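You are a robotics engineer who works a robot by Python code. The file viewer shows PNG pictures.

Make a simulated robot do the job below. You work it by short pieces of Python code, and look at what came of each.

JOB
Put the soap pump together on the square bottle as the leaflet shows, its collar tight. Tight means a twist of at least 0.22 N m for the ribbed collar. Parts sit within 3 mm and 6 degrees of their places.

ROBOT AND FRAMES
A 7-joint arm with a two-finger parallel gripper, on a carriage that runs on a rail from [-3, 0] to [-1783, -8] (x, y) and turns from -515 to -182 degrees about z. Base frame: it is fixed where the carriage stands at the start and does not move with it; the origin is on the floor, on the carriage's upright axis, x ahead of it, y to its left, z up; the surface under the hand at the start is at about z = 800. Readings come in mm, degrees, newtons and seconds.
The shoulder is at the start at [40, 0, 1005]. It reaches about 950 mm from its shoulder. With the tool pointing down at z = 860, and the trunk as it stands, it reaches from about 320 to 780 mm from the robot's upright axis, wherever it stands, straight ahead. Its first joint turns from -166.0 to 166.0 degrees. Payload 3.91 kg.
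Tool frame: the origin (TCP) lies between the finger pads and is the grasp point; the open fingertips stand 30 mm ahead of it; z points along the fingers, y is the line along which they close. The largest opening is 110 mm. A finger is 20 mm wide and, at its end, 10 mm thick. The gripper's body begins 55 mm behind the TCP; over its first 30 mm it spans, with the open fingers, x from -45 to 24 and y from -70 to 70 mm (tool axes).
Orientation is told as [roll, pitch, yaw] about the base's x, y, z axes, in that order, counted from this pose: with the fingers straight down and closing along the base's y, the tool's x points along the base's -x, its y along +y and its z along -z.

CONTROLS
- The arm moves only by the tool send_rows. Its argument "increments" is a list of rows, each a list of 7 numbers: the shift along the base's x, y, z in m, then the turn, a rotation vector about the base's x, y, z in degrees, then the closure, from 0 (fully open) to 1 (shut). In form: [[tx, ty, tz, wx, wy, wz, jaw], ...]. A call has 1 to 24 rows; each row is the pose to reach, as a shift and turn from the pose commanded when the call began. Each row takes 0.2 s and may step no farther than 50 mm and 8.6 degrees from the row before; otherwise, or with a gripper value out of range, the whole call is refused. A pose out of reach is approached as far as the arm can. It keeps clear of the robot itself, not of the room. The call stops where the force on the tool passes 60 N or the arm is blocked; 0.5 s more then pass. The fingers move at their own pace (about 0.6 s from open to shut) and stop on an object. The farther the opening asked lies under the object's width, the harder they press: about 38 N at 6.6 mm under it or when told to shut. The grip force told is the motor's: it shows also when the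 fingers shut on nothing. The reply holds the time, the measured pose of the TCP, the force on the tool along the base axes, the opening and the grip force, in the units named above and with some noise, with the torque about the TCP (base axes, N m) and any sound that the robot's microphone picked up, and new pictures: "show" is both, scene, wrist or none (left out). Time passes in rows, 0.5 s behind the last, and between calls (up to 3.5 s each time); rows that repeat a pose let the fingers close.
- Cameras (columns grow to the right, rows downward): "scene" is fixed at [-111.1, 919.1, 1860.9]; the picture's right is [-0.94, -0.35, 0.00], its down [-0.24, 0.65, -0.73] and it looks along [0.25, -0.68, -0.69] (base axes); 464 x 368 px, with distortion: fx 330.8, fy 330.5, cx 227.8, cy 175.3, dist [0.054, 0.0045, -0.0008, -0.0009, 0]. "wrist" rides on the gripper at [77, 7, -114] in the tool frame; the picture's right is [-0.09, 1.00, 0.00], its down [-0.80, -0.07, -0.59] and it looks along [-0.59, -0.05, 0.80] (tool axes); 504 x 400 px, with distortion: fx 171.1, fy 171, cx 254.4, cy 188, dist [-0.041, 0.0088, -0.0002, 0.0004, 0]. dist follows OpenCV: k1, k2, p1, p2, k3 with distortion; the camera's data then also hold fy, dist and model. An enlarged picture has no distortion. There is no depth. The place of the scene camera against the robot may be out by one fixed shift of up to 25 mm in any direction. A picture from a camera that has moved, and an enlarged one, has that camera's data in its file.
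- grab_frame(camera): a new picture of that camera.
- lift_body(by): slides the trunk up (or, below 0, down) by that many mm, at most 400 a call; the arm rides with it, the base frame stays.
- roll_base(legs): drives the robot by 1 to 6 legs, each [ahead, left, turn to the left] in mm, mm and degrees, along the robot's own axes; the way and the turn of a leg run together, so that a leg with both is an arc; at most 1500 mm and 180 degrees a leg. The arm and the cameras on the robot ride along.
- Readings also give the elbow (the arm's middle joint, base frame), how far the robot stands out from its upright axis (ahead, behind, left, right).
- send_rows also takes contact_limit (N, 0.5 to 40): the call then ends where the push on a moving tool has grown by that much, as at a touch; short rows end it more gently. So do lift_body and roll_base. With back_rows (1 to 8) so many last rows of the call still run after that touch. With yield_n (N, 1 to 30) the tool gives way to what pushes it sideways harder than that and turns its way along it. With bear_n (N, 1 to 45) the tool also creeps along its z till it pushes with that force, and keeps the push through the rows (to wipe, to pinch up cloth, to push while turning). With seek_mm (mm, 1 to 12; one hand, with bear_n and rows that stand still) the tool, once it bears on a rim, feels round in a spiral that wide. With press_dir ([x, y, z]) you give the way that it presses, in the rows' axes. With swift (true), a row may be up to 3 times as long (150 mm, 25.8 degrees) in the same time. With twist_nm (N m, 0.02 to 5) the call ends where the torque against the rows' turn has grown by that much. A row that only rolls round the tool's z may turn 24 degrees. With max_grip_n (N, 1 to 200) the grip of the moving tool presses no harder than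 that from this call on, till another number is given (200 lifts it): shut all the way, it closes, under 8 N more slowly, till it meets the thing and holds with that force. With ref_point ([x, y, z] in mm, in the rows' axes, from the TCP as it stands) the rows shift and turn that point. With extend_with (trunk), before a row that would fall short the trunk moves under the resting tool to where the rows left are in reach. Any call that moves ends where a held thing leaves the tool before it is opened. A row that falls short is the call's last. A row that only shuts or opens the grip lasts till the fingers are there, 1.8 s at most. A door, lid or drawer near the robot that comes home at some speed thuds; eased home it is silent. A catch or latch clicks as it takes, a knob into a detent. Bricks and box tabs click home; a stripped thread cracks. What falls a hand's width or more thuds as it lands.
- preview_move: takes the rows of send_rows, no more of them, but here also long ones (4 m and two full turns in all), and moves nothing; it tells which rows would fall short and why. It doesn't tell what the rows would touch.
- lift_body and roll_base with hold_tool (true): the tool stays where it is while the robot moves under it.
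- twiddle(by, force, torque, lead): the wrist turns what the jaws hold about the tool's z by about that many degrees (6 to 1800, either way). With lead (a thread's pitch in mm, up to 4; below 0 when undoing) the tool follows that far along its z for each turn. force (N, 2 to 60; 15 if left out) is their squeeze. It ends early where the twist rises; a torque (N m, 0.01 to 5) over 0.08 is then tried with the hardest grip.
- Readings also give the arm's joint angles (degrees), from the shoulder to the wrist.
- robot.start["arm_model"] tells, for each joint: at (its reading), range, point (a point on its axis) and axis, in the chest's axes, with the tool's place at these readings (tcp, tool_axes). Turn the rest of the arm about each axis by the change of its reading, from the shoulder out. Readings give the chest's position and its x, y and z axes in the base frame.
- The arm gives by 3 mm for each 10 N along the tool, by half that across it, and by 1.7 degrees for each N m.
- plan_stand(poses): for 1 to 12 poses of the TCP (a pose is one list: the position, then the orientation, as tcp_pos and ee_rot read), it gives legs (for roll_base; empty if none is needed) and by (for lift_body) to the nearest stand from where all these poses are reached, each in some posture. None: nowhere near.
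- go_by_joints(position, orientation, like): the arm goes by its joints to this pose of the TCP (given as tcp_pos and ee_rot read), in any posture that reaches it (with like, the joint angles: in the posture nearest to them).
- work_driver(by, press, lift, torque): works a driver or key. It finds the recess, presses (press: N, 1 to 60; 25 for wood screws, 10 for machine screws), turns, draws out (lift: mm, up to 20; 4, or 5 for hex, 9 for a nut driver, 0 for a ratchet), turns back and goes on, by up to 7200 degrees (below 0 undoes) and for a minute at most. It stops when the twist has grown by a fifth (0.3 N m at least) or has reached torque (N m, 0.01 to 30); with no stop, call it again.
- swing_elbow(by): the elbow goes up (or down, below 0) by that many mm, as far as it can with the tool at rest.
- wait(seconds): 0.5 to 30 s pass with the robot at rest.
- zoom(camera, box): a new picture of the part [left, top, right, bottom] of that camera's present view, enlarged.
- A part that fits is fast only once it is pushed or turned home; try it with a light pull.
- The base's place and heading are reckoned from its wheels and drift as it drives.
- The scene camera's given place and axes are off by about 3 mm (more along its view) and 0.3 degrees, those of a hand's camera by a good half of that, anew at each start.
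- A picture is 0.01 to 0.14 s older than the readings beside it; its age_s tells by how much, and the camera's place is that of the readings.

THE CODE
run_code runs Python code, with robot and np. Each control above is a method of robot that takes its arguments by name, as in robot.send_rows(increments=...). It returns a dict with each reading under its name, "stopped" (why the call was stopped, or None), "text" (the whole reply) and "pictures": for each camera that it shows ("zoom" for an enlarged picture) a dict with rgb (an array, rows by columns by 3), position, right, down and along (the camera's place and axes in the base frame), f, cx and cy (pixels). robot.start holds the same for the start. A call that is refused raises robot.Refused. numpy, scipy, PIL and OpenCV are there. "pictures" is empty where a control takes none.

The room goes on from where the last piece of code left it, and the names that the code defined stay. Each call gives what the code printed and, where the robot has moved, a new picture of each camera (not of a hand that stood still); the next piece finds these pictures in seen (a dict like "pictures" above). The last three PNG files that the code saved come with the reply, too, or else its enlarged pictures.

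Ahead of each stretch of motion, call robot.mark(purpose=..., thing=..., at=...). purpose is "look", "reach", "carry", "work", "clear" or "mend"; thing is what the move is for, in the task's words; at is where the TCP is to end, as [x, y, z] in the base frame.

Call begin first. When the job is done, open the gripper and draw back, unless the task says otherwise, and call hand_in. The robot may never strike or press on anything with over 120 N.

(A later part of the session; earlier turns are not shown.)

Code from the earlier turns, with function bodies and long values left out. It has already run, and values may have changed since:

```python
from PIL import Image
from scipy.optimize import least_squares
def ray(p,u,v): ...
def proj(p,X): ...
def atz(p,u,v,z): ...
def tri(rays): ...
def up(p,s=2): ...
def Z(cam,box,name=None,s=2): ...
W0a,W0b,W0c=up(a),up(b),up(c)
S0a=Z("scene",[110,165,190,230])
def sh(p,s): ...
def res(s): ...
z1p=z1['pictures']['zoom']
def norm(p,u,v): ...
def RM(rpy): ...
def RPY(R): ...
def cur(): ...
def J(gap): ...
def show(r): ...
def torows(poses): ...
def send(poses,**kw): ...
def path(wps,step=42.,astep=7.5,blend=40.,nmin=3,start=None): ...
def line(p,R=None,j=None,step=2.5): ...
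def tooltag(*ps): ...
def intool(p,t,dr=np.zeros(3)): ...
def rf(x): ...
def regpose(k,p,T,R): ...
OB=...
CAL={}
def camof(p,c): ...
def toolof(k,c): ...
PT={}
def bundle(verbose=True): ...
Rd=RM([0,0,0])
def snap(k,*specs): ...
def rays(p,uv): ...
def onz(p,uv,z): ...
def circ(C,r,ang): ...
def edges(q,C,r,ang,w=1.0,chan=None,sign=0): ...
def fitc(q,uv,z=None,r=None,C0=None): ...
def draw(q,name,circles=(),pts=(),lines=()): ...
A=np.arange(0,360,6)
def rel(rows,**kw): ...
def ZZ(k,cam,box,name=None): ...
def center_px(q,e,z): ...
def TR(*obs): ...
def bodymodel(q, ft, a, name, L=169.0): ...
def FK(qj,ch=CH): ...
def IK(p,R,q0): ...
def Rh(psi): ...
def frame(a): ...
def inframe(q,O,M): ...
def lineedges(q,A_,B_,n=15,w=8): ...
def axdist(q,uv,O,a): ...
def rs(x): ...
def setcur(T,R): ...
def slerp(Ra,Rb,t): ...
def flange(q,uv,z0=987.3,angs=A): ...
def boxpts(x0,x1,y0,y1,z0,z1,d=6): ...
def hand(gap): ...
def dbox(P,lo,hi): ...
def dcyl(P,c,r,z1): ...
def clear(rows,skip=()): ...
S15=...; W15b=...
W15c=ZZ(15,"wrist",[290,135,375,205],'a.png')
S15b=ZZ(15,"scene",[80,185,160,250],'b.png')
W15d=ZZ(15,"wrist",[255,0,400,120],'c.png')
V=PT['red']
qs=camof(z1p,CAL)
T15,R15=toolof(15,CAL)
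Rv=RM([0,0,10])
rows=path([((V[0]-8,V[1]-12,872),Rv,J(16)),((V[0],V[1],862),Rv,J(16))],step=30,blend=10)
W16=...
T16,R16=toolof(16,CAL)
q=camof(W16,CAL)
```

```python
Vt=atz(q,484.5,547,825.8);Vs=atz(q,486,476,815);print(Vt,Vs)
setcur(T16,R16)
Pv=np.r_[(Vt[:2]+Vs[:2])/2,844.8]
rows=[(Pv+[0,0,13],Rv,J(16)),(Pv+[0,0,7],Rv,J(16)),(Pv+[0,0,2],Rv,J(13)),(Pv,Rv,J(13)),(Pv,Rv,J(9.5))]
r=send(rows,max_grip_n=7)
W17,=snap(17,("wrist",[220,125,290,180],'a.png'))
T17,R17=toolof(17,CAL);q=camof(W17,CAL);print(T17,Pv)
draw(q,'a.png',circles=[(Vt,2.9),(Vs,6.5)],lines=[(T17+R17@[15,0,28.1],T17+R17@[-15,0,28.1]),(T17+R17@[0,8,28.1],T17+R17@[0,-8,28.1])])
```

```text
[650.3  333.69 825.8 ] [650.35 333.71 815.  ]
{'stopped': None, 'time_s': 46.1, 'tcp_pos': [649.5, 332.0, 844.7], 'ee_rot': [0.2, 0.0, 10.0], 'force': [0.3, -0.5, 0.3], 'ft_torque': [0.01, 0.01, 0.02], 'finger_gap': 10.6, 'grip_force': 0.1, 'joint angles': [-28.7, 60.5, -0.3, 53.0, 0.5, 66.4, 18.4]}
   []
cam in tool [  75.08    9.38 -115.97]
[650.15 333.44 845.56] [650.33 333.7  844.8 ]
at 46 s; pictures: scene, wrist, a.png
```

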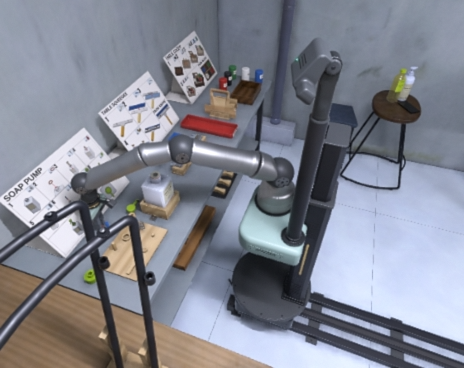

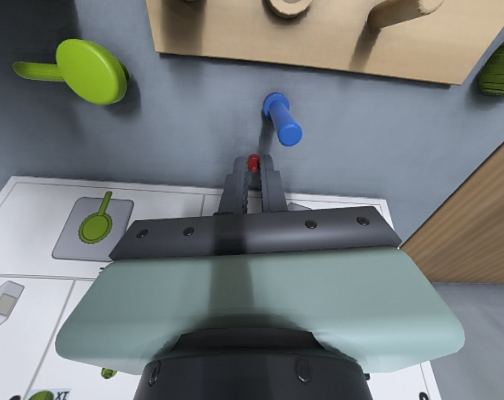

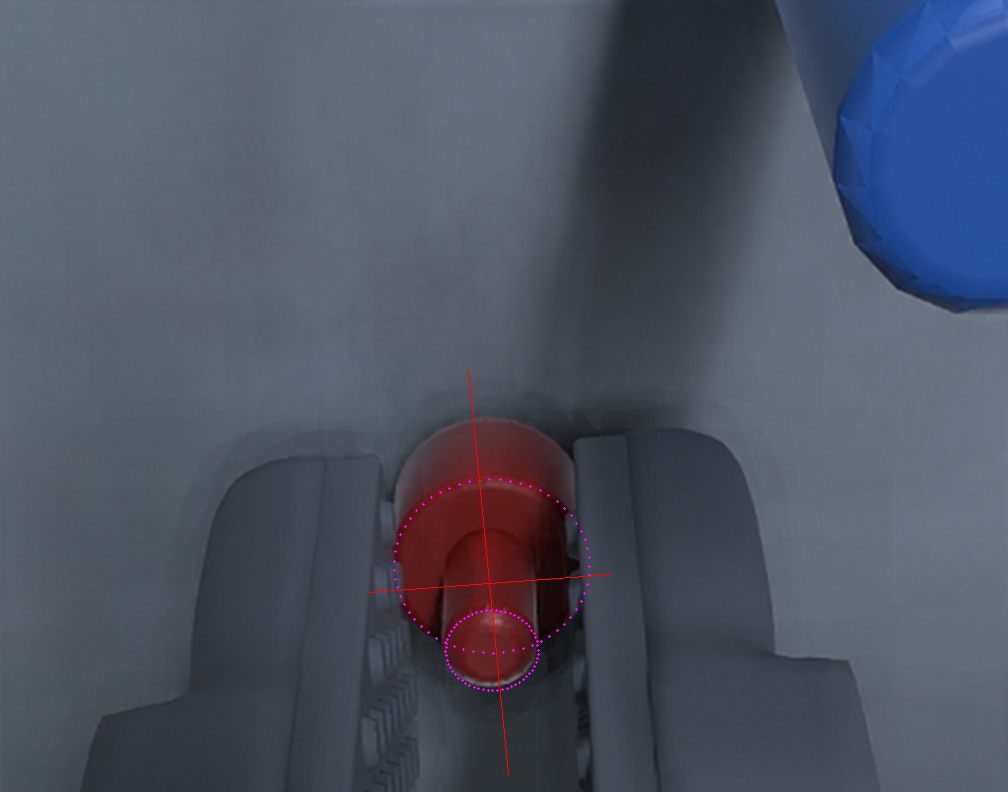

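```python
r=rel([(0,0,-0.4,0,0,0,1.),(0,0,-0.4,0,0,0,1.),(0,0,-0.4,0,0,0,1.)],max_grip_n=7)
W18,=snap(18,("wrist",[220,125,290,180],'a.png'))
assert 3<r['finger_gap']<7
qs=camof(S15,CAL);es,x=flange(qs,(464,224),987.0);print(x)
robot.mark(purpose="carry",thing="red valve",at=[487,152,1016.5])
T18,R18=toolof(18,CAL);setcur(T18,R18)
rows=path([((T18[0],T18[1],940),Rv,1),((560,230,1062),RM([0,0,4]),1),((487,152,1047),Rd,1)],step=38);clear(rows)
r=send(rows)
W19,S19=snap(19,("wrist",[215,115,295,180],'b.png'),("scene",[125,150,185,198],'c.png'))
```

```text
{'stopped': None, 'time_s': 47.2, 'tcp_pos': [649.5, 332.0, 844.8], 'ee_rot': [0.2, 0.0, 10.0], 'force': [0.5, -0.4, 0.5], 'ft_torque': [0.0, -0.02, -0.03], 'finger_gap': 5.0, 'grip_force': 9.9, 'joint angles': [-28.7, 60.5, -0.3, 53.0, 0.5, 66.4, 18.4]}
   []
cam in tool [  75.08    9.38 -115.97]
(array([486.23, 151.01,  10.86]), np.float64(0.03835660326864421))
near: {}
{'stopped': None, 'time_s': 50.0, 'tcp_pos': [487.7, 151.9, 1046.3], 'ee_rot': [0.1, 0.1, 0.1], 'force': [0.5, -0.4, -0.1], 'ft_torque': [-0.02, 0.04, 0.01], 'finger_gap': 5.0, 'grip_force': 9.6, 'joint angles': [-21.8, 14.2, -3.8, 100.0, 1.2, 65.9, 17.4]}
   []
cam in tool [  75.29    6.73 -115.56]
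at 50 s; pictures: scene, wrist, a.png, b.png, c.png
```

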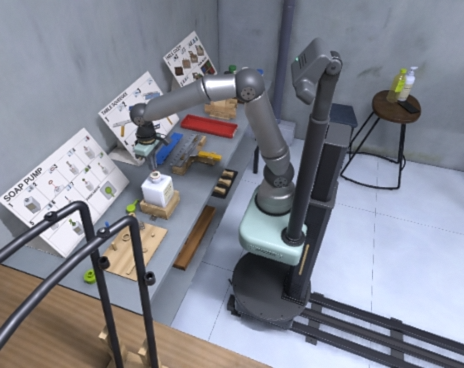

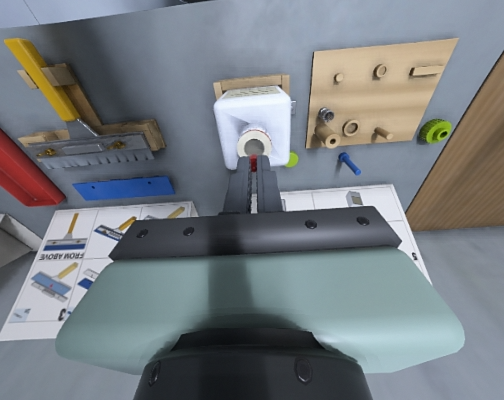

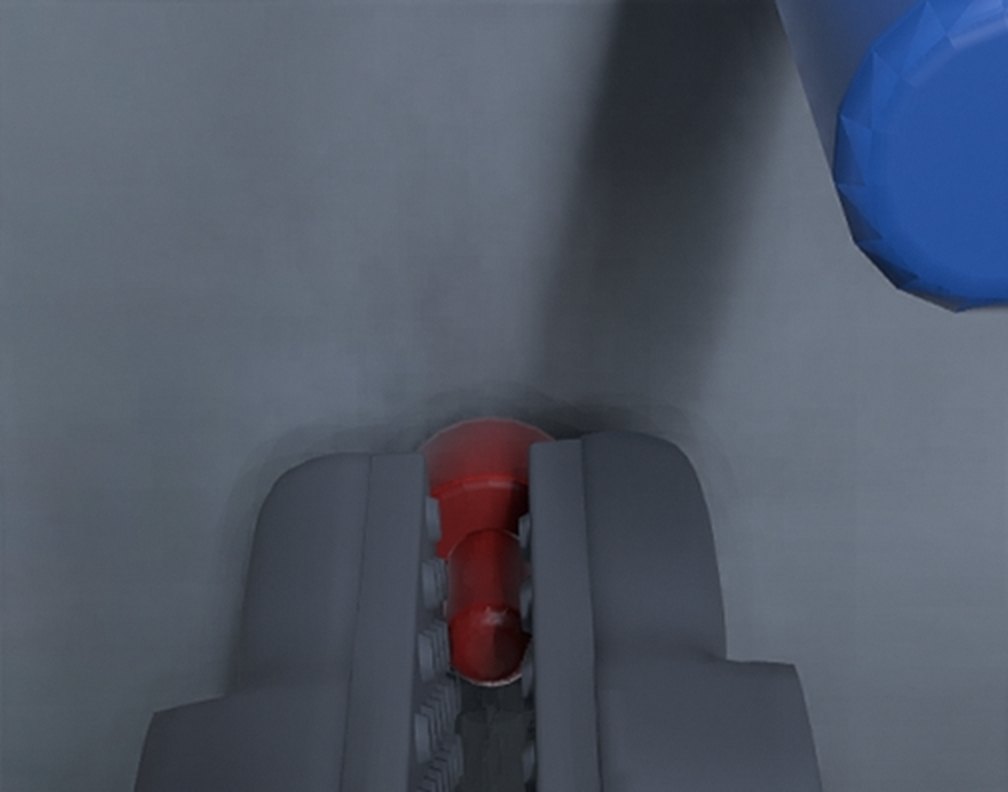

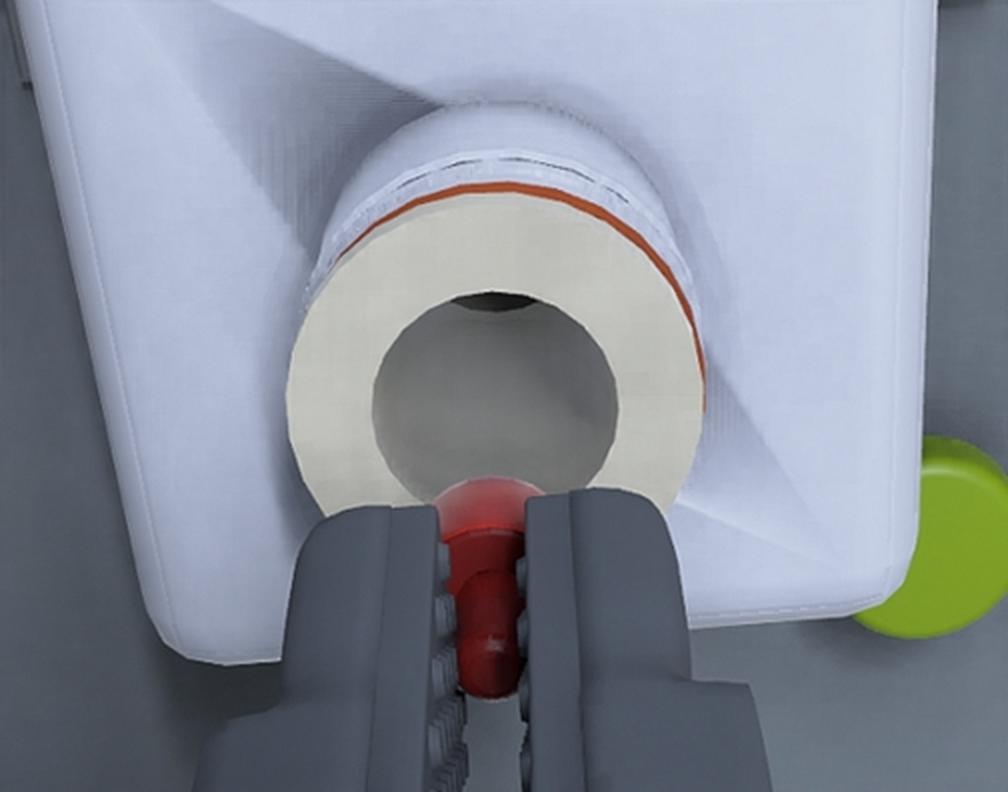

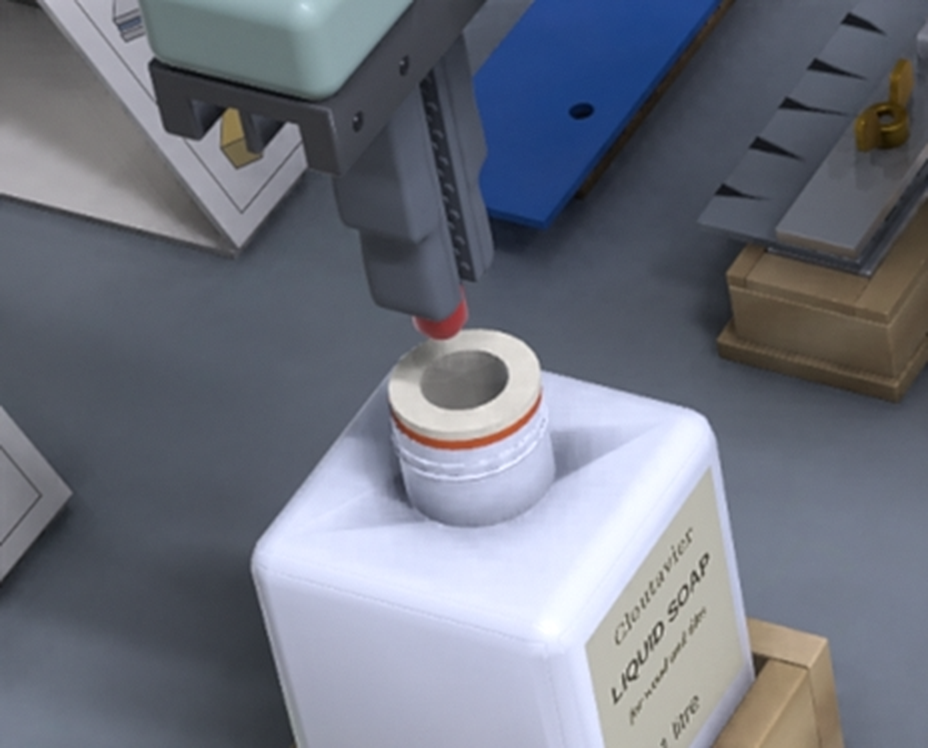

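```python
T19,R19=toolof(19,CAL);q=camof(W19,CAL)
ei,x=flange(q,(496,402),987.1,np.arange(50,311,5));print(x,fitc(q,ei,r=10.88,C0=np.r_[x[0][:2],987]))
qs=camof(S19,CAL);es,xs=flange(qs,(465,379),987.1);print(xs)
zt=T19[2]-(845.2-825.8)
Vh=atz(q,489.5,665,zt);print('valve',Vh,T19,R19.T@(Vh-T19), 'floor',atz(q,497,312,942),atz(q,497,312,935))
print(R17.T@(Vt-T17))
draw(q,'a.png',pts=[ei],circles=[(Vh,2.9),(Vh-[0,0,10.8],6.5)])
```

```text
(array([485.29, 152.48,  11.  ]), np.float64(0.022686199582299338)) (array([484.49, 152.55, 988.95]), np.float64(0.022497697877854606))
(array([486.15, 151.11,  10.85]), np.float64(0.03865612028108867))
valve [ 487.67  151.87 1027.51] [ 488.44  151.96 1046.91] [ 0.73 -0.14 19.4 ] floor [493.21 152.12 942.  ] [495.85 151.9  935.  ]
[-0.19  0.15 19.76]
at 50 s; pictures: a.png
```

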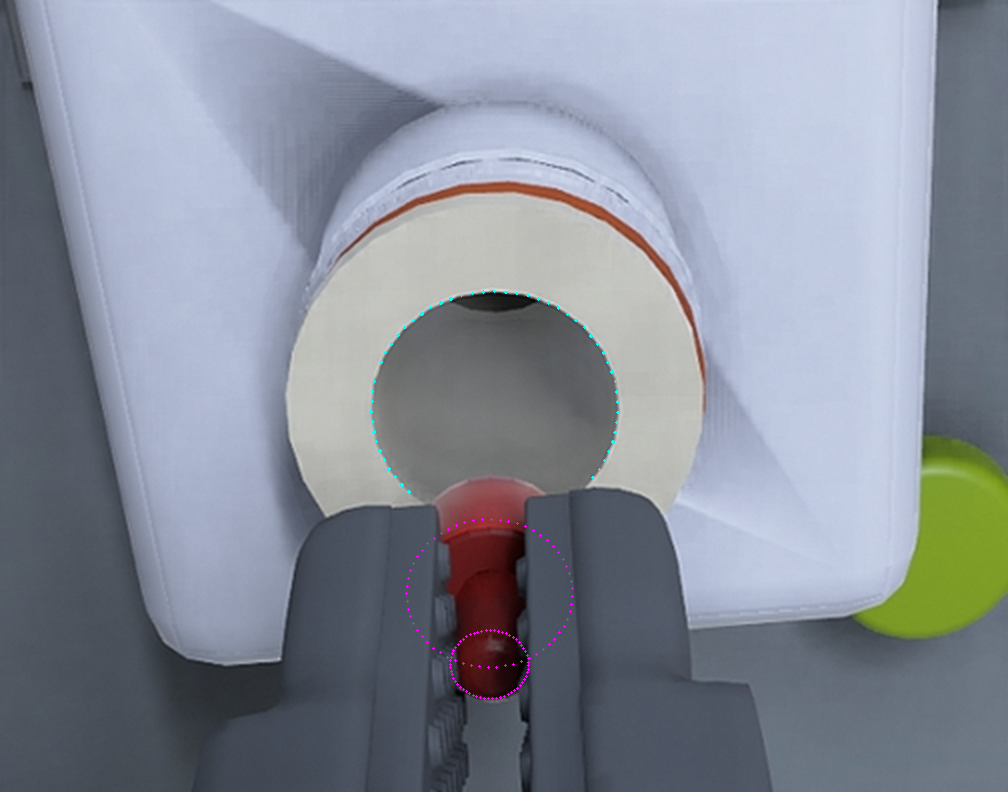

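```python
W19b=ZZ(19,"wrist",[220,125,290,180])
Image.fromarray(np.concatenate([W17['rgb'][380:740,340:640],W18['rgb'][380:740,340:640],W19b['rgb'][380:740,340:640]],1)).resize((1350,540),Image.LANCZOS).save('a.png')
print(W17['f'],W19b['f'],W19['f'],W17['cy'],W19b['cy'])
```

```text
2441.2 2441.2 2059.8 905.5 905.5
at 50 s; pictures: a.png
```

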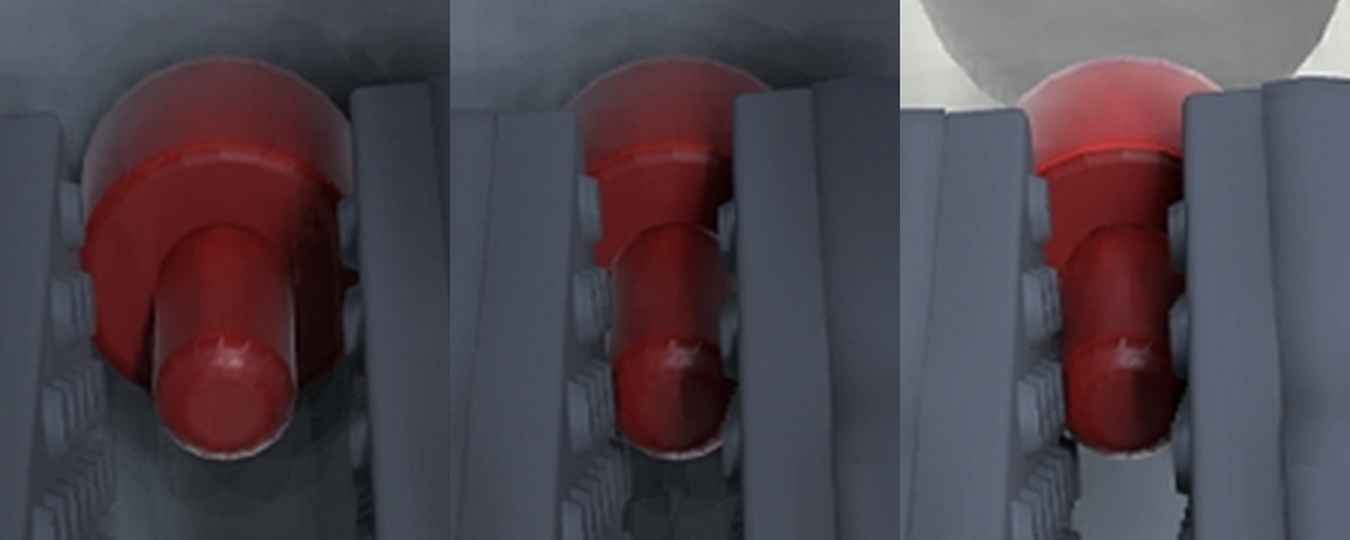

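```python
dzt=-(T19[2]-28.1-988.0)+1.6
print(dzt)
r=rel([(-1.7,0.2,-4,0,0,0,1.),(-3.4,0.45,-11,0,0,0,1.),(-3.4,0.45,-19,0,0,0,1.),(-3.4,0.45,dzt+4,0,0,0,1.),(-3.4,0.45,dzt+1,0,0,0,1.),(-3.4,0.45,dzt,0,0,0,1.)])
W20,S20=snap(20,("wrist",[215,125,295,190],'a.png'),("scene",[125,150,185,198],'c.png'))
T20,R20=toolof(20,CAL);q=camof(W20,CAL);print(T20,RPY(R20))
```

```text
-29.214113681157436
{'stopped': None, 'time_s': 51.6, 'tcp_pos': [483.4, 151.9, 1017.0], 'ee_rot': [0.1, 0.1, 0.1], 'force': [-0.5, -0.1, -0.3], 'ft_torque': [-0.01, -0.04, -0.02], 'finger_gap': 5.0, 'grip_force': 9.7, 'joint angles': [-21.9, 15.2, -3.6, 103.6, 1.2, 61.4, 17.6]}
   []
cam in tool [  74.99    6.33 -114.56]
[ 484.31  151.69 1017.13] [0.06 0.1  0.12]
at 52 s; pictures: scene, wrist, a.png, c.png
```

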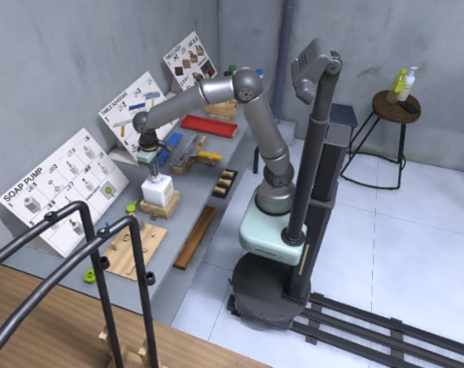

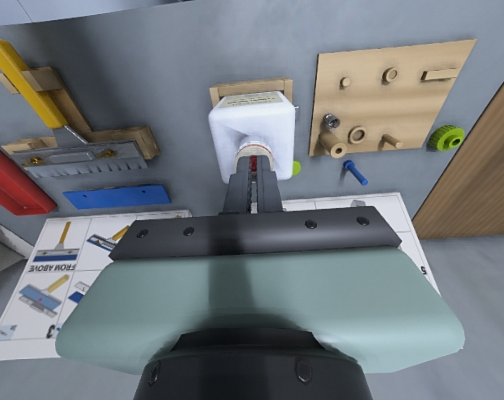

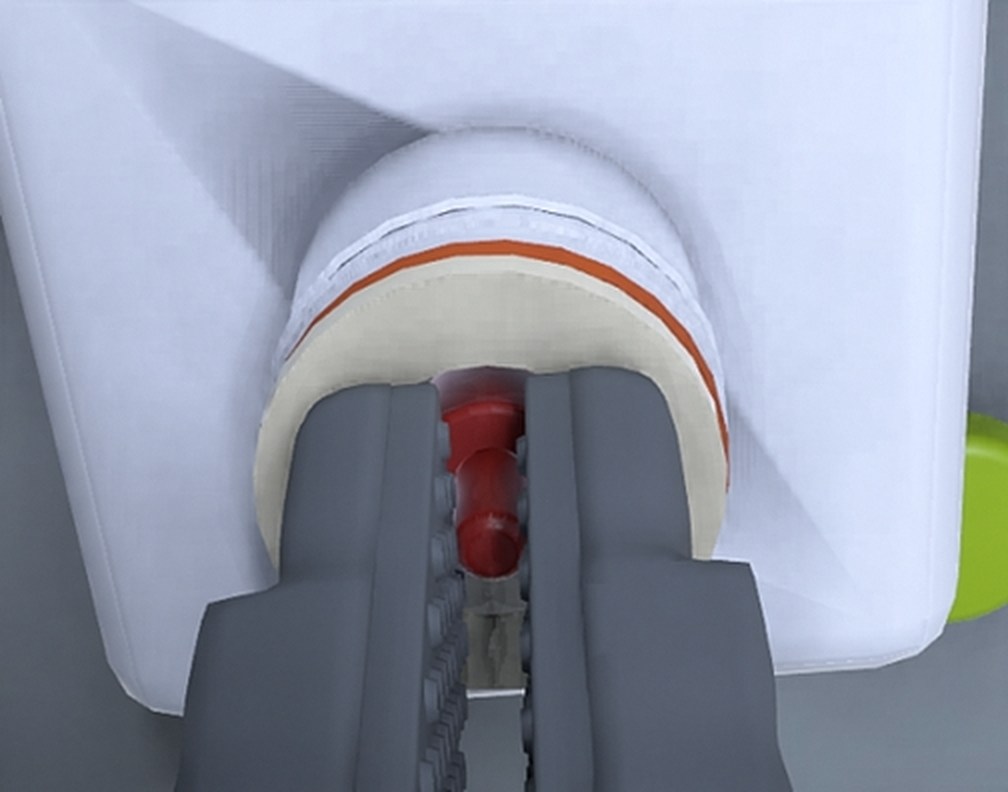

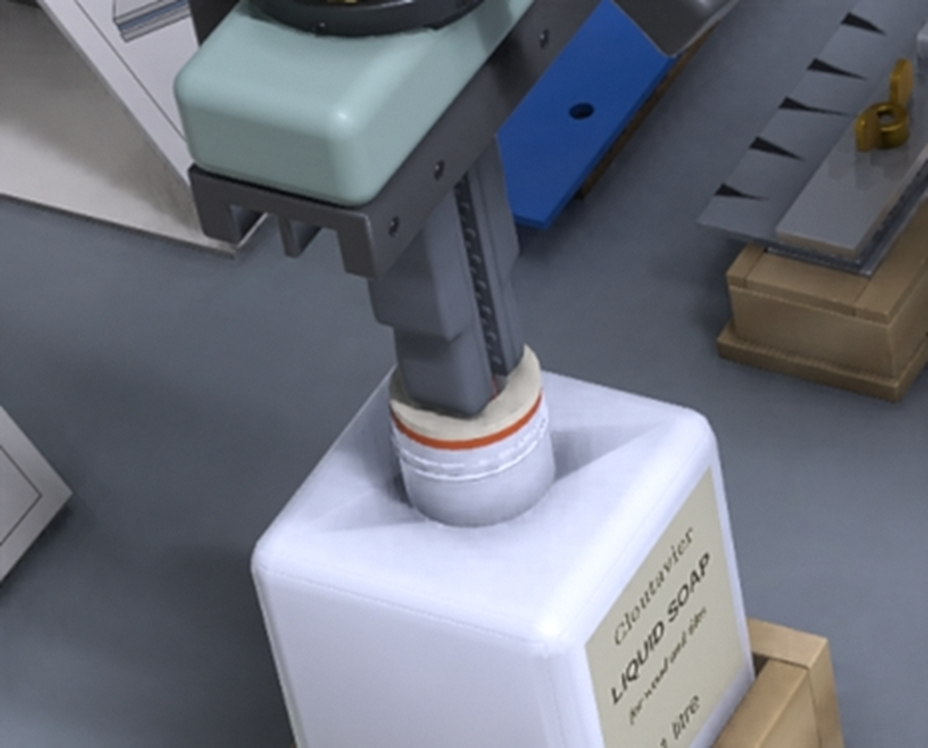

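```python
# flange outline in this picture: outer side edges and the bore's near edge
C=np.array([485,152.,987.3])
eo=np.r_[edges(q,C,18.5,np.arange(-112,-78,3),1.5),edges(q,C,18.5,np.arange(78,100,3),1.5)]
ei=edges(q,C,10.9,np.arange(166,200,3),1.5)
eo2=np.array([(490,273),(420,284),(560,281),(350,320),(620,305),(495,688)],float)
def rs(x): return np.r_[np.linalg.norm(onz(q,np.r_[eo,eo2],x[2])[:,:2]-x[:2],axis=1)-x[3],np.linalg.norm(onz(q,ei,x[2])[:,:2]-x[:2],axis=1)-x[3]*10.88/18.5,(x[3]-18.5)*2]
f=least_squares(rs,np.r_[C,18.5],loss='soft_l1',f_scale=.1);print(f.x,R20.T@(f.x[:3]-T20))
for z in (986.5,987.5): print(z,fitc(q,np.r_[eo,eo2],z))
draw(q,'a.png',pts=[eo,ei,eo2],circles=[(f.x[:3],18.5),(f.x[:3],10.88)])
```

```text
[485.27 151.6  986.91  18.49] [-1.02 -0.13 30.21]
986.5 (array([485.58, 151.63,  18.5 ]), np.float64(0.16857098678915605))
987.5 (array([485.03, 151.68,  18.37]), np.float64(0.16735184708328))
at 52 s; pictures: a.png
```

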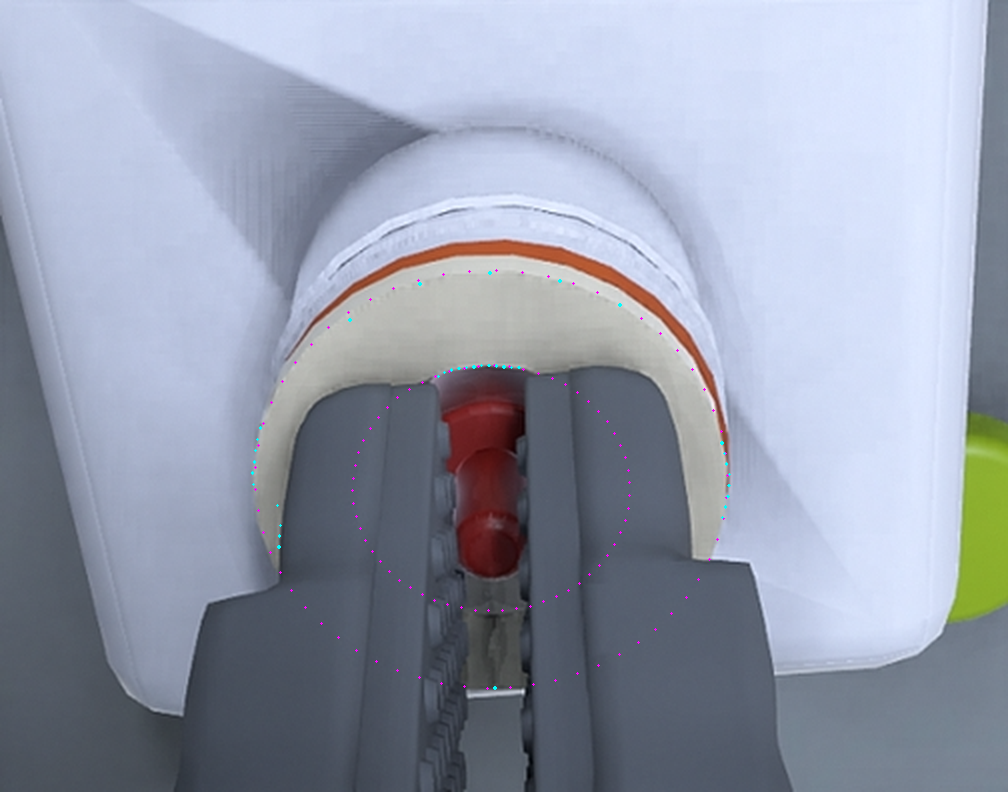

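```python
r=rel([(0.9,-0.2,-1.1,0,0,0,1.),(0.9,-0.2,-1.1,0,0,0,1.)])
robot.mark(purpose="clear",thing="red valve",at=[548,147,1045])
r=rel([(0,0,0,0,0,0,J(11))])
T,R=cur()
rows=path([(T+[3,0,22],Rd,J(16)),((550,146,1046),Rd,J(30))],step=30,blend=10)
r=send(rows)
T,R=cur();p=robot.grab_frame(camera='wrist')['pictures']['wrist'];u,v=proj(p,[485.5,151.7,987])[0];print(u,v)
W21,S21=snap(21,("wrist",[u-35,v-30,u+35,v+30],'a.png'),("scene",[125,160,185,208],'c.png'))
```

```text
{'stopped': None, 'time_s': 52.2, 'tcp_pos': [485.4, 152.5, 1015.4], 'ee_rot': [0.1, 0.1, 0.1], 'force': [1.1, 0.1, 0.1], 'ft_torque': [0.01, 0.0, 0.01], 'finger_gap': 5.0, 'grip_force': 9.8, 'joint angles': [-21.8, 15.3, -3.6, 103.6, 1.2, 61.2, 17.6]}
   []
{'stopped': None, 'time_s': 53.1, 'tcp_pos': [485.4, 152.6, 1015.4], 'ee_rot': [0.1, 0.1, 0.1], 'force': [0.3, 0.3, 0.3], 'ft_torque': [-0.02, 0.0, 0.0], 'finger_gap': 10.6, 'grip_force': 0.0, 'joint angles': [-21.8, 15.3, -3.6, 103.6, 1.2, 61.2, 17.6]}
   []
{'stopped': None, 'time_s': 54.8, 'tcp_pos': [549.3, 146.0, 1046.9], 'ee_rot': [-0.2, 0.0, 0.2], 'force': [0.0, -0.2, -0.7], 'ft_torque': [0.04, -0.04, 0.01], 'finger_gap': 30.0, 'grip_force': 0.1, 'joint angles': [-21.1, 22.5, -6.7, 87.9, 2.5, 69.8, 13.8]}
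   []
255.56855591784634 79.81813261095017
cam in tool [  75.08    6.16 -116.42]
at 55 s; pictures: scene, wrist, a.png, c.png
```

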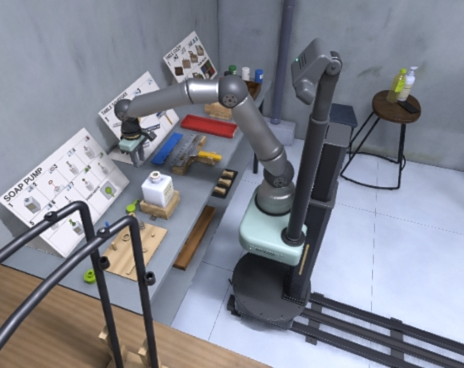

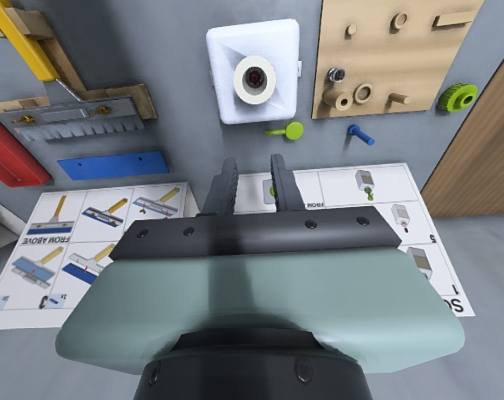

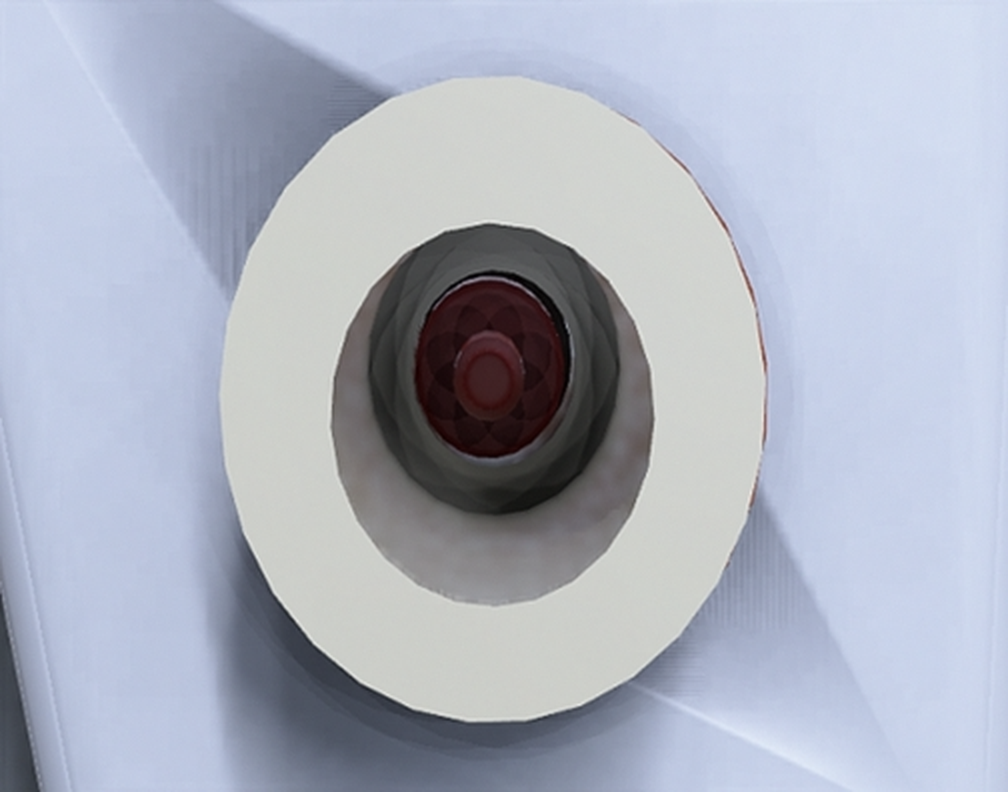

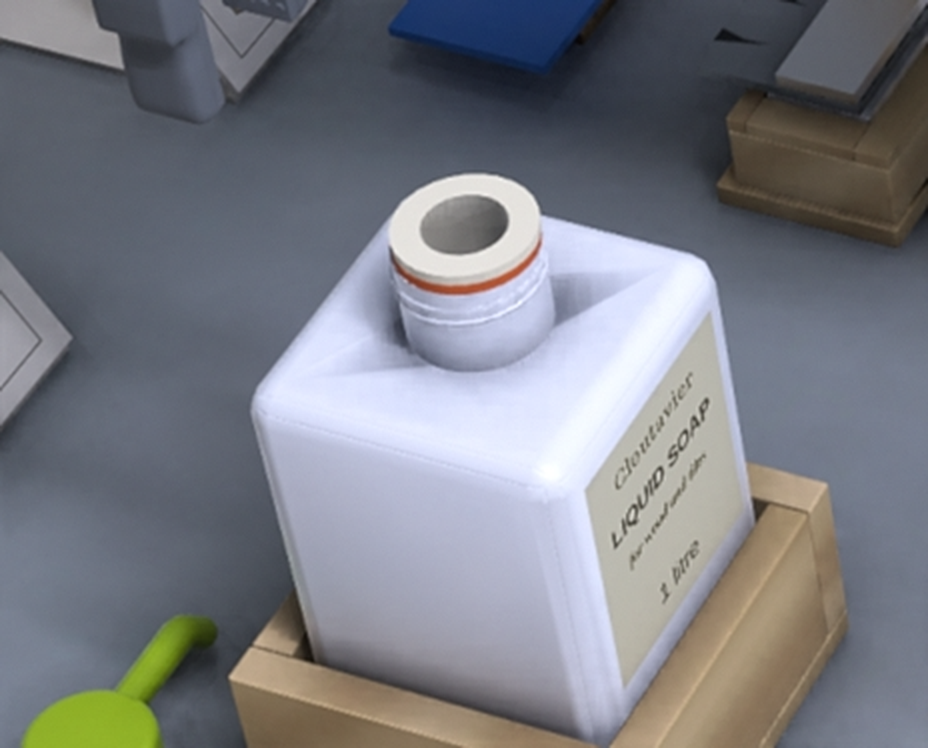

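```python
q=camof(W21,CAL);T21,R21=toolof(21,CAL)
ei,x=flange(q,(493,412),987.1);print('bore',x,fitc(q,ei,r=10.88,C0=np.r_[x[0][:2],987]))
for z in(935,928):
    C=atz(q,491,367,z);e=edges(q,C,6.5,A,1.2,[1,-1,0],-1);print('valve',z,fitc(q,e,z),'stem top',atz(q,489,378,z+10.8))
C=atz(q,494,368,935);e=edges(q,C,10.8,np.arange(-100,101,5),1.2,[1,1,1],1);print('floor',fitc(q,e,r=10.88,C0=C))
W21b=ZZ(21,"wrist",[305,50,385,115],'a.png');q=camof(W21b,CAL);SP=PT['spring'];print(SP)
draw(q,'a.png',circles=[(SP,9.2),(np.r_[SP[:2],810],9.2)])
setcur(T21,R21)
rows=path([((530,260,1045),Rd,J(30)),((SP[0],SP[1]+3,990),Rd,J(30)),((SP[0],SP[1],885),Rd,J(30))],step=40,blend=30);print(len(rows));clear(rows+[(np.r_[SP[:2],858],Rd,J(30))])
```

```text
bore (array([484.85, 151.57,  11.04]), np.float64(0.020780535096043273)) (array([484.67, 151.6 , 989.67]), np.float64(0.02055625267108141))
valve 935 (array([484.68, 151.16,   6.54]), np.float64(0.03815178385479534)) stem top [484.63 151.23 945.8 ]
valve 928 (array([485.07, 151.1 ,   6.75]), np.float64(0.030997477220845226)) stem top [485.03 151.17 938.8 ]
floor (array([484.44, 151.6 , 938.84]), np.float64(0.027453552627950017))
[497.64 284.46 843.15]
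10
near: {('bottle', 'body'): (14.5, 10), ('post', 'fing'): (13.5, 8), ('spring', 'fing'): (5.0, 10)}
at 55 s; pictures: a.png
```

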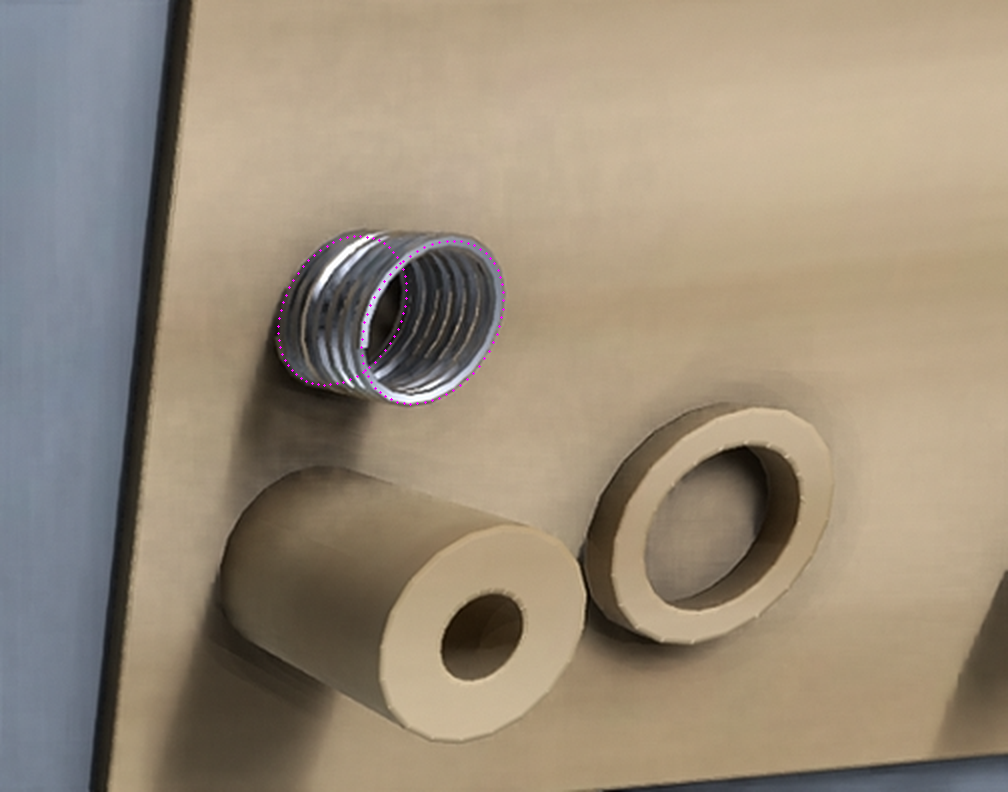

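```python
robot.mark(purpose="reach",thing="spring",at=[float(SP[0]),float(SP[1]),861])
r=send(rows)
W22,=snap(22,("wrist",[215,115,295,180],'a.png'))
T22,R22=toolof(22,CAL);q=camof(W22,CAL);print(T22,RPY(R22))
draw(q,'a.png',circles=[(SP,9.5),(np.r_[SP[:2],810],9.5)])
```

```text
{'stopped': None, 'time_s': 57.2, 'tcp_pos': [497.9, 284.1, 882.0], 'ee_rot': [0.0, -0.4, -0.3], 'force': [1.0, -0.9, 0.1], 'ft_torque': [-0.03, -0.01, 0.01], 'finger_gap': 30.0, 'grip_force': 0.1, 'joint angles': [-33.8, 34.0, -2.4, 97.7, 1.5, 48.1, 31.1]}
   []
cam in tool [  75.74    8.3  -114.93]
[498.44 284.82 882.33] [-0.05 -0.41 -0.34]
at 57 s; pictures: scene, wrist, a.png
```

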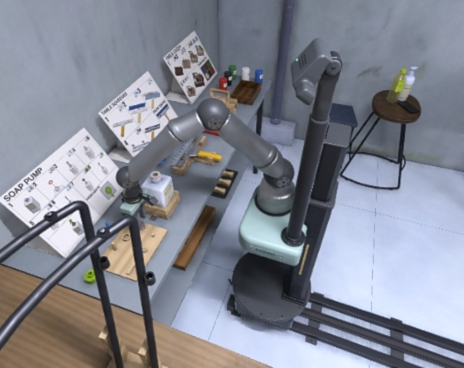

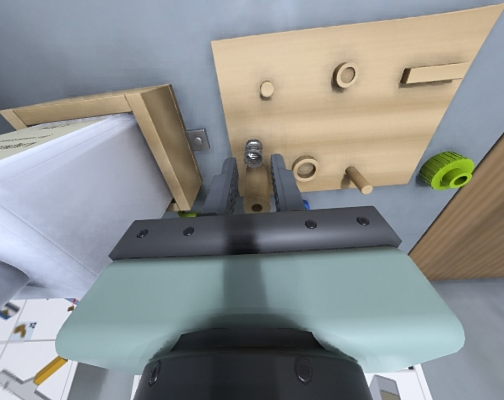

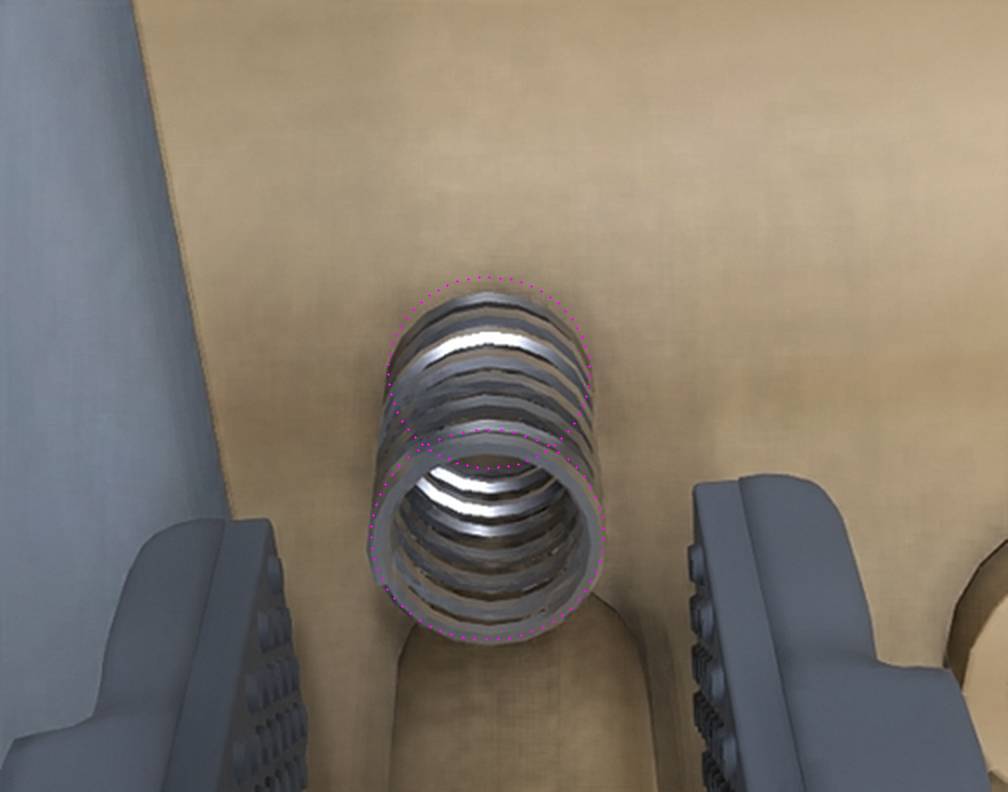

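```python
St=atz(q,486,538,842.3);print(St,atz(q,489,293,811)+[9.6,0,0])
setcur(T22,R22)
Ps=np.r_[St[0]+0.2,St[1],859.5]
rows=[(Ps+[0,0,17],Rd,J(30)),(Ps+[0,0,9],Rd,J(29)),(Ps+[0,0,3],Rd,J(26)),(Ps,Rd,J(25)),(Ps,Rd,1.),(Ps,Rd,1.),(Ps,Rd,1.)]
r=send(rows,max_grip_n=8)
W23,=snap(23,("wrist",[215,115,295,180],'a.png'))
```

```text
[498.01 284.29 842.3 ] [498.88 285.26 811.  ]
{'stopped': None, 'time_s': 59.5, 'tcp_pos': [496.2, 284.6, 861.2], 'ee_rot': [0.1, 0.5, 0.4], 'force': [0.1, 0.1, 0.2], 'ft_torque': [-0.02, 0.01, 0.0], 'finger_gap': 18.6, 'grip_force': 9.9, 'joint angles': [-33.1, 36.1, -1.9, 98.2, 2.0, 46.0, 30.0]}
   []
cam in tool [  74.65    6.71 -113.64]
at 60 s; pictures: scene, wrist, a.png
```

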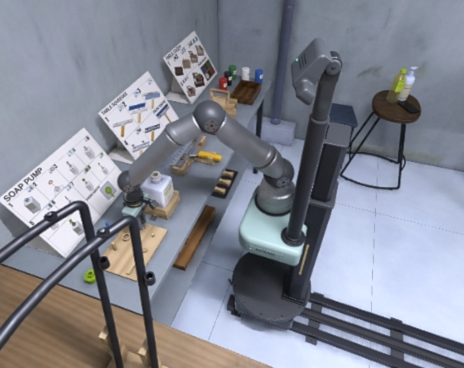

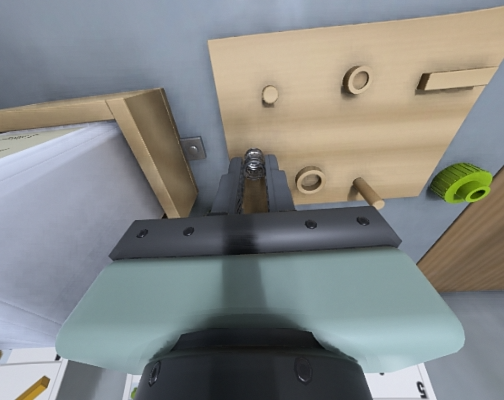

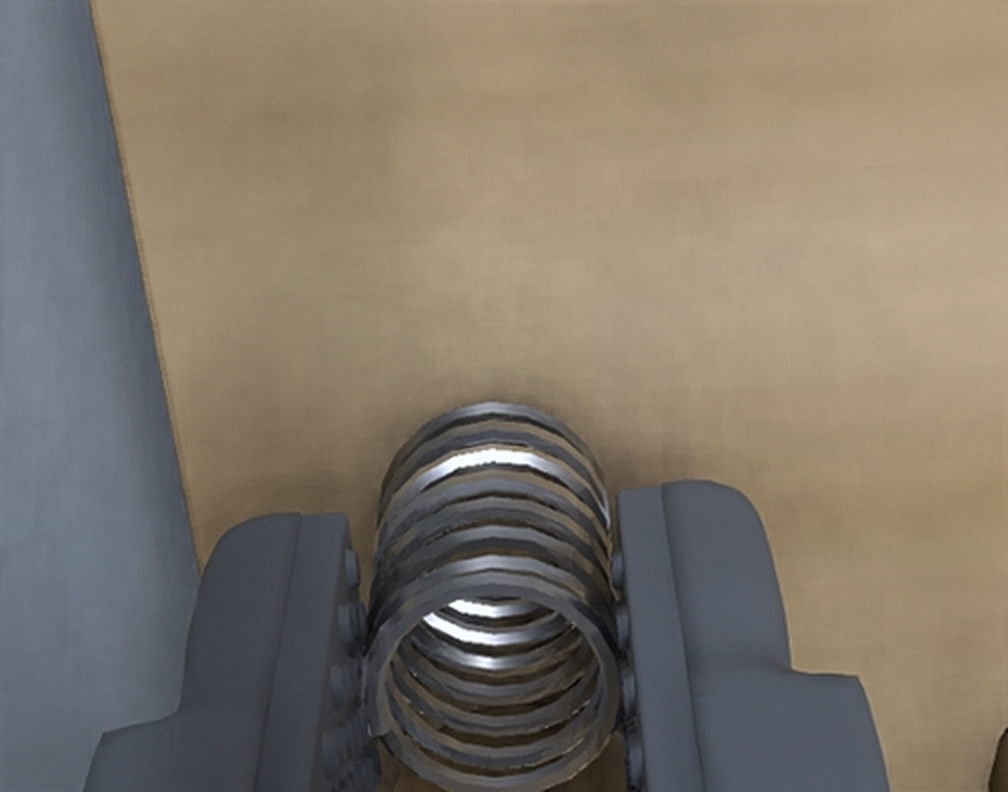

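```python
T23,R23=toolof(23,CAL);q=camof(W23,CAL)
St=atz(q,493,690,842.3);print(St,T23,St-T23)
robot.mark(purpose="carry",thing="spring",at=[485.5,151.7,1017])
setcur(T23,R23)
rows=path([((T23[0],T23[1],1000),R23,1),((493,235,1070),R23,1),((485,151.7,1056),R23,1)],step=40,blend=30);clear(rows,skip=('spring',))
r=send(rows)
W24,S24=snap(24,("wrist",[215,120,295,190],'a.png'),("scene",[125,150,185,198],'c.png'))
T24,R24=toolof(24,CAL);print(T24,RPY(R24))
```

```text
[498.12 284.67 842.3 ] [497.32 284.63 860.89] [  0.8    0.04 -18.59]
near: {('bottle', 'body'): (14.3, 0), ('post', 'fing'): (9.7, 0)}
{'stopped': None, 'time_s': 62.0, 'tcp_pos': [485.4, 149.7, 1055.9], 'ee_rot': [0.3, 0.2, 0.3], 'force': [0.5, 0.0, -0.1], 'ft_torque': [0.03, 0.03, -0.01], 'finger_gap': 18.6, 'grip_force': 9.1, 'joint angles': [-22.9, 13.3, -5.3, 99.5, 1.6, 67.5, 16.9]}
   []
cam in tool [  76.67    7.7  -115.49]
[ 485.4   150.14 1056.46] [0.28 0.26 0.24]
at 62 s; pictures: scene, wrist, a.png, c.png
```

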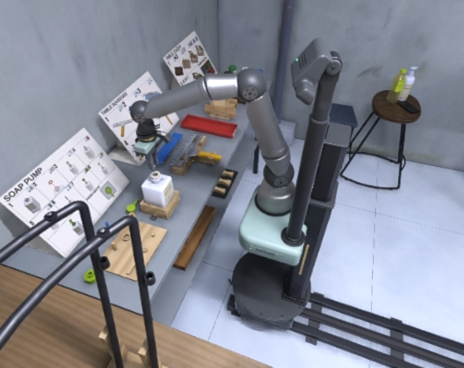

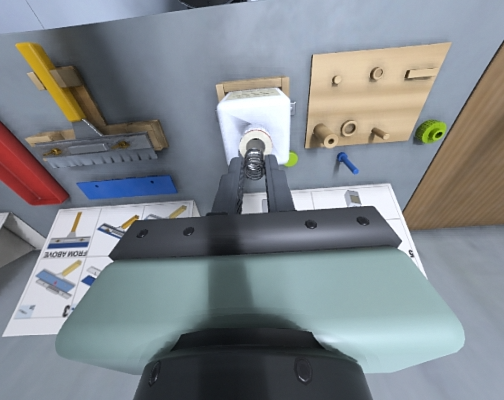

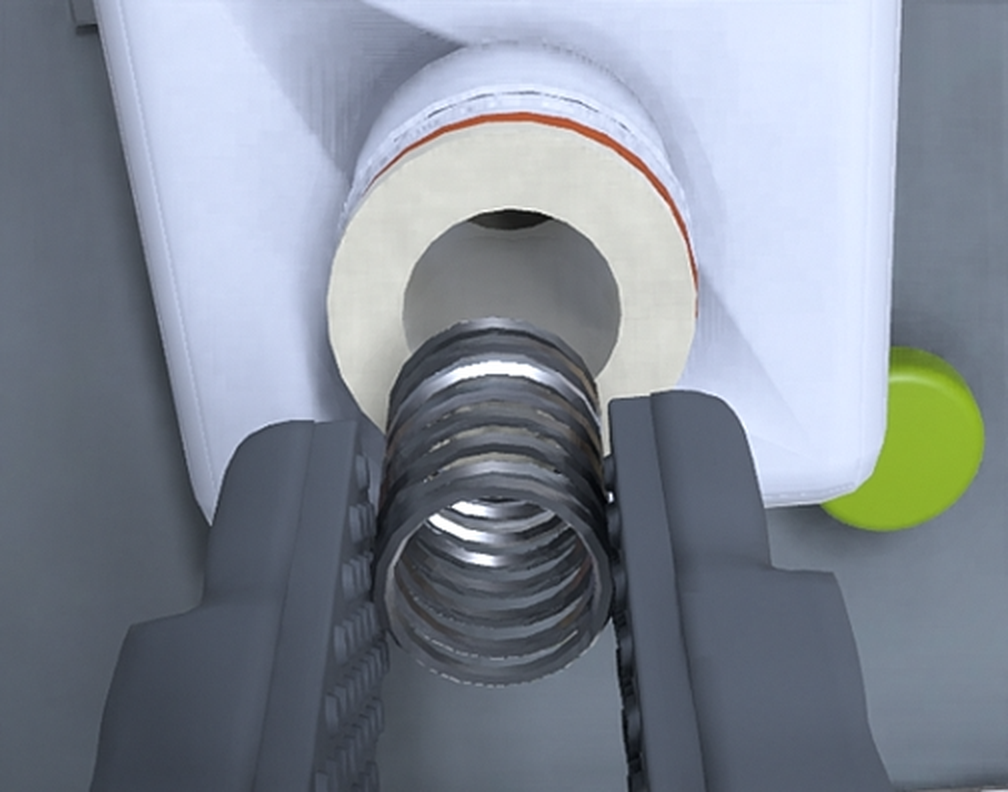

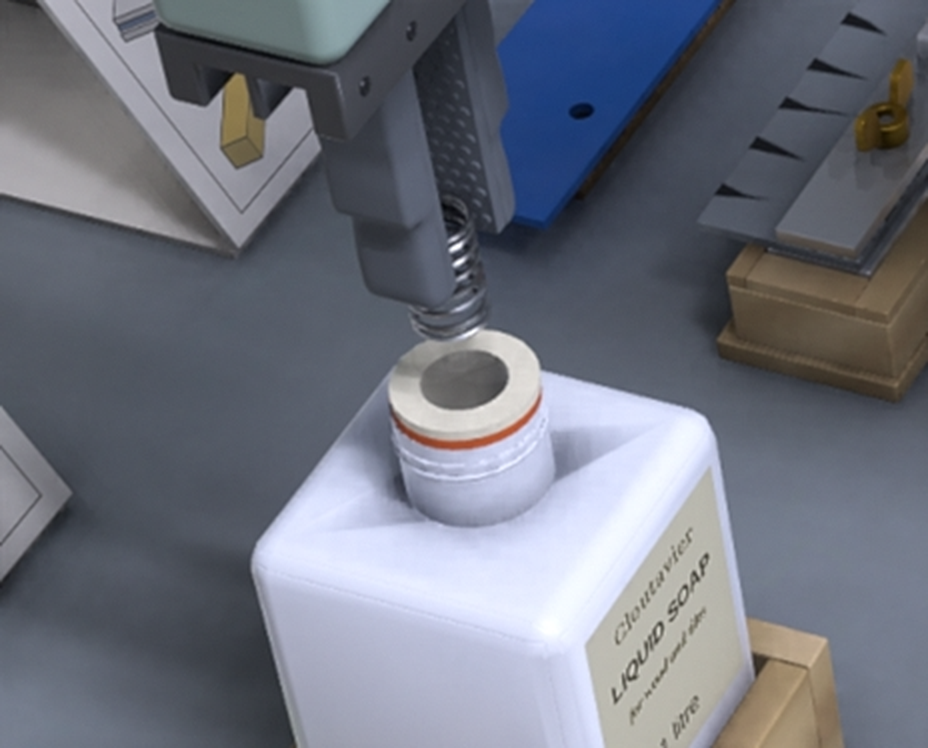

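```python
q=camof(W24,CAL)
ei,x=flange(q,(512,311),987.1,np.arange(70,291,5));print('bore',x,fitc(q,ei,r=10.88,C0=np.r_[x[0][:2],987]))
zb=T24[2]-(860.6-811);zt=T24[2]-(860.6-842.3)
Cb=atz(q,493,317,zb)+[9.7,0,0];eb=edges(q,Cb,9.7,np.arange(130,231,5),1.0,[1,1,1],1)
def fitxy(q,e,z,r,c0): return least_squares(lambda x:np.linalg.norm(onz(q,e,z)[:,:2]-x,axis=1)-r,c0[:2],loss='soft_l1',f_scale=.1).x
cb=fitxy(q,eb,zb,9.7,Cb);print('spring bottom',cb,zb,'top',atz(q,492,588,zt))
draw(q,'a.png',pts=[ei,eb],circles=[(np.r_[cb,zb],9.7),(atz(q,492,588,zt),9.7)])
```

```text
bore (array([485.2 , 152.26,  11.  ]), np.float64(0.02507753636887955)) (array([484.35, 152.31, 989.12]), np.float64(0.02473104348983579))
spring bottom [486.56 150.4 ] 1006.8583771421639 top [ 486.34  150.1  1038.16]
at 62 s; pictures: a.png
```

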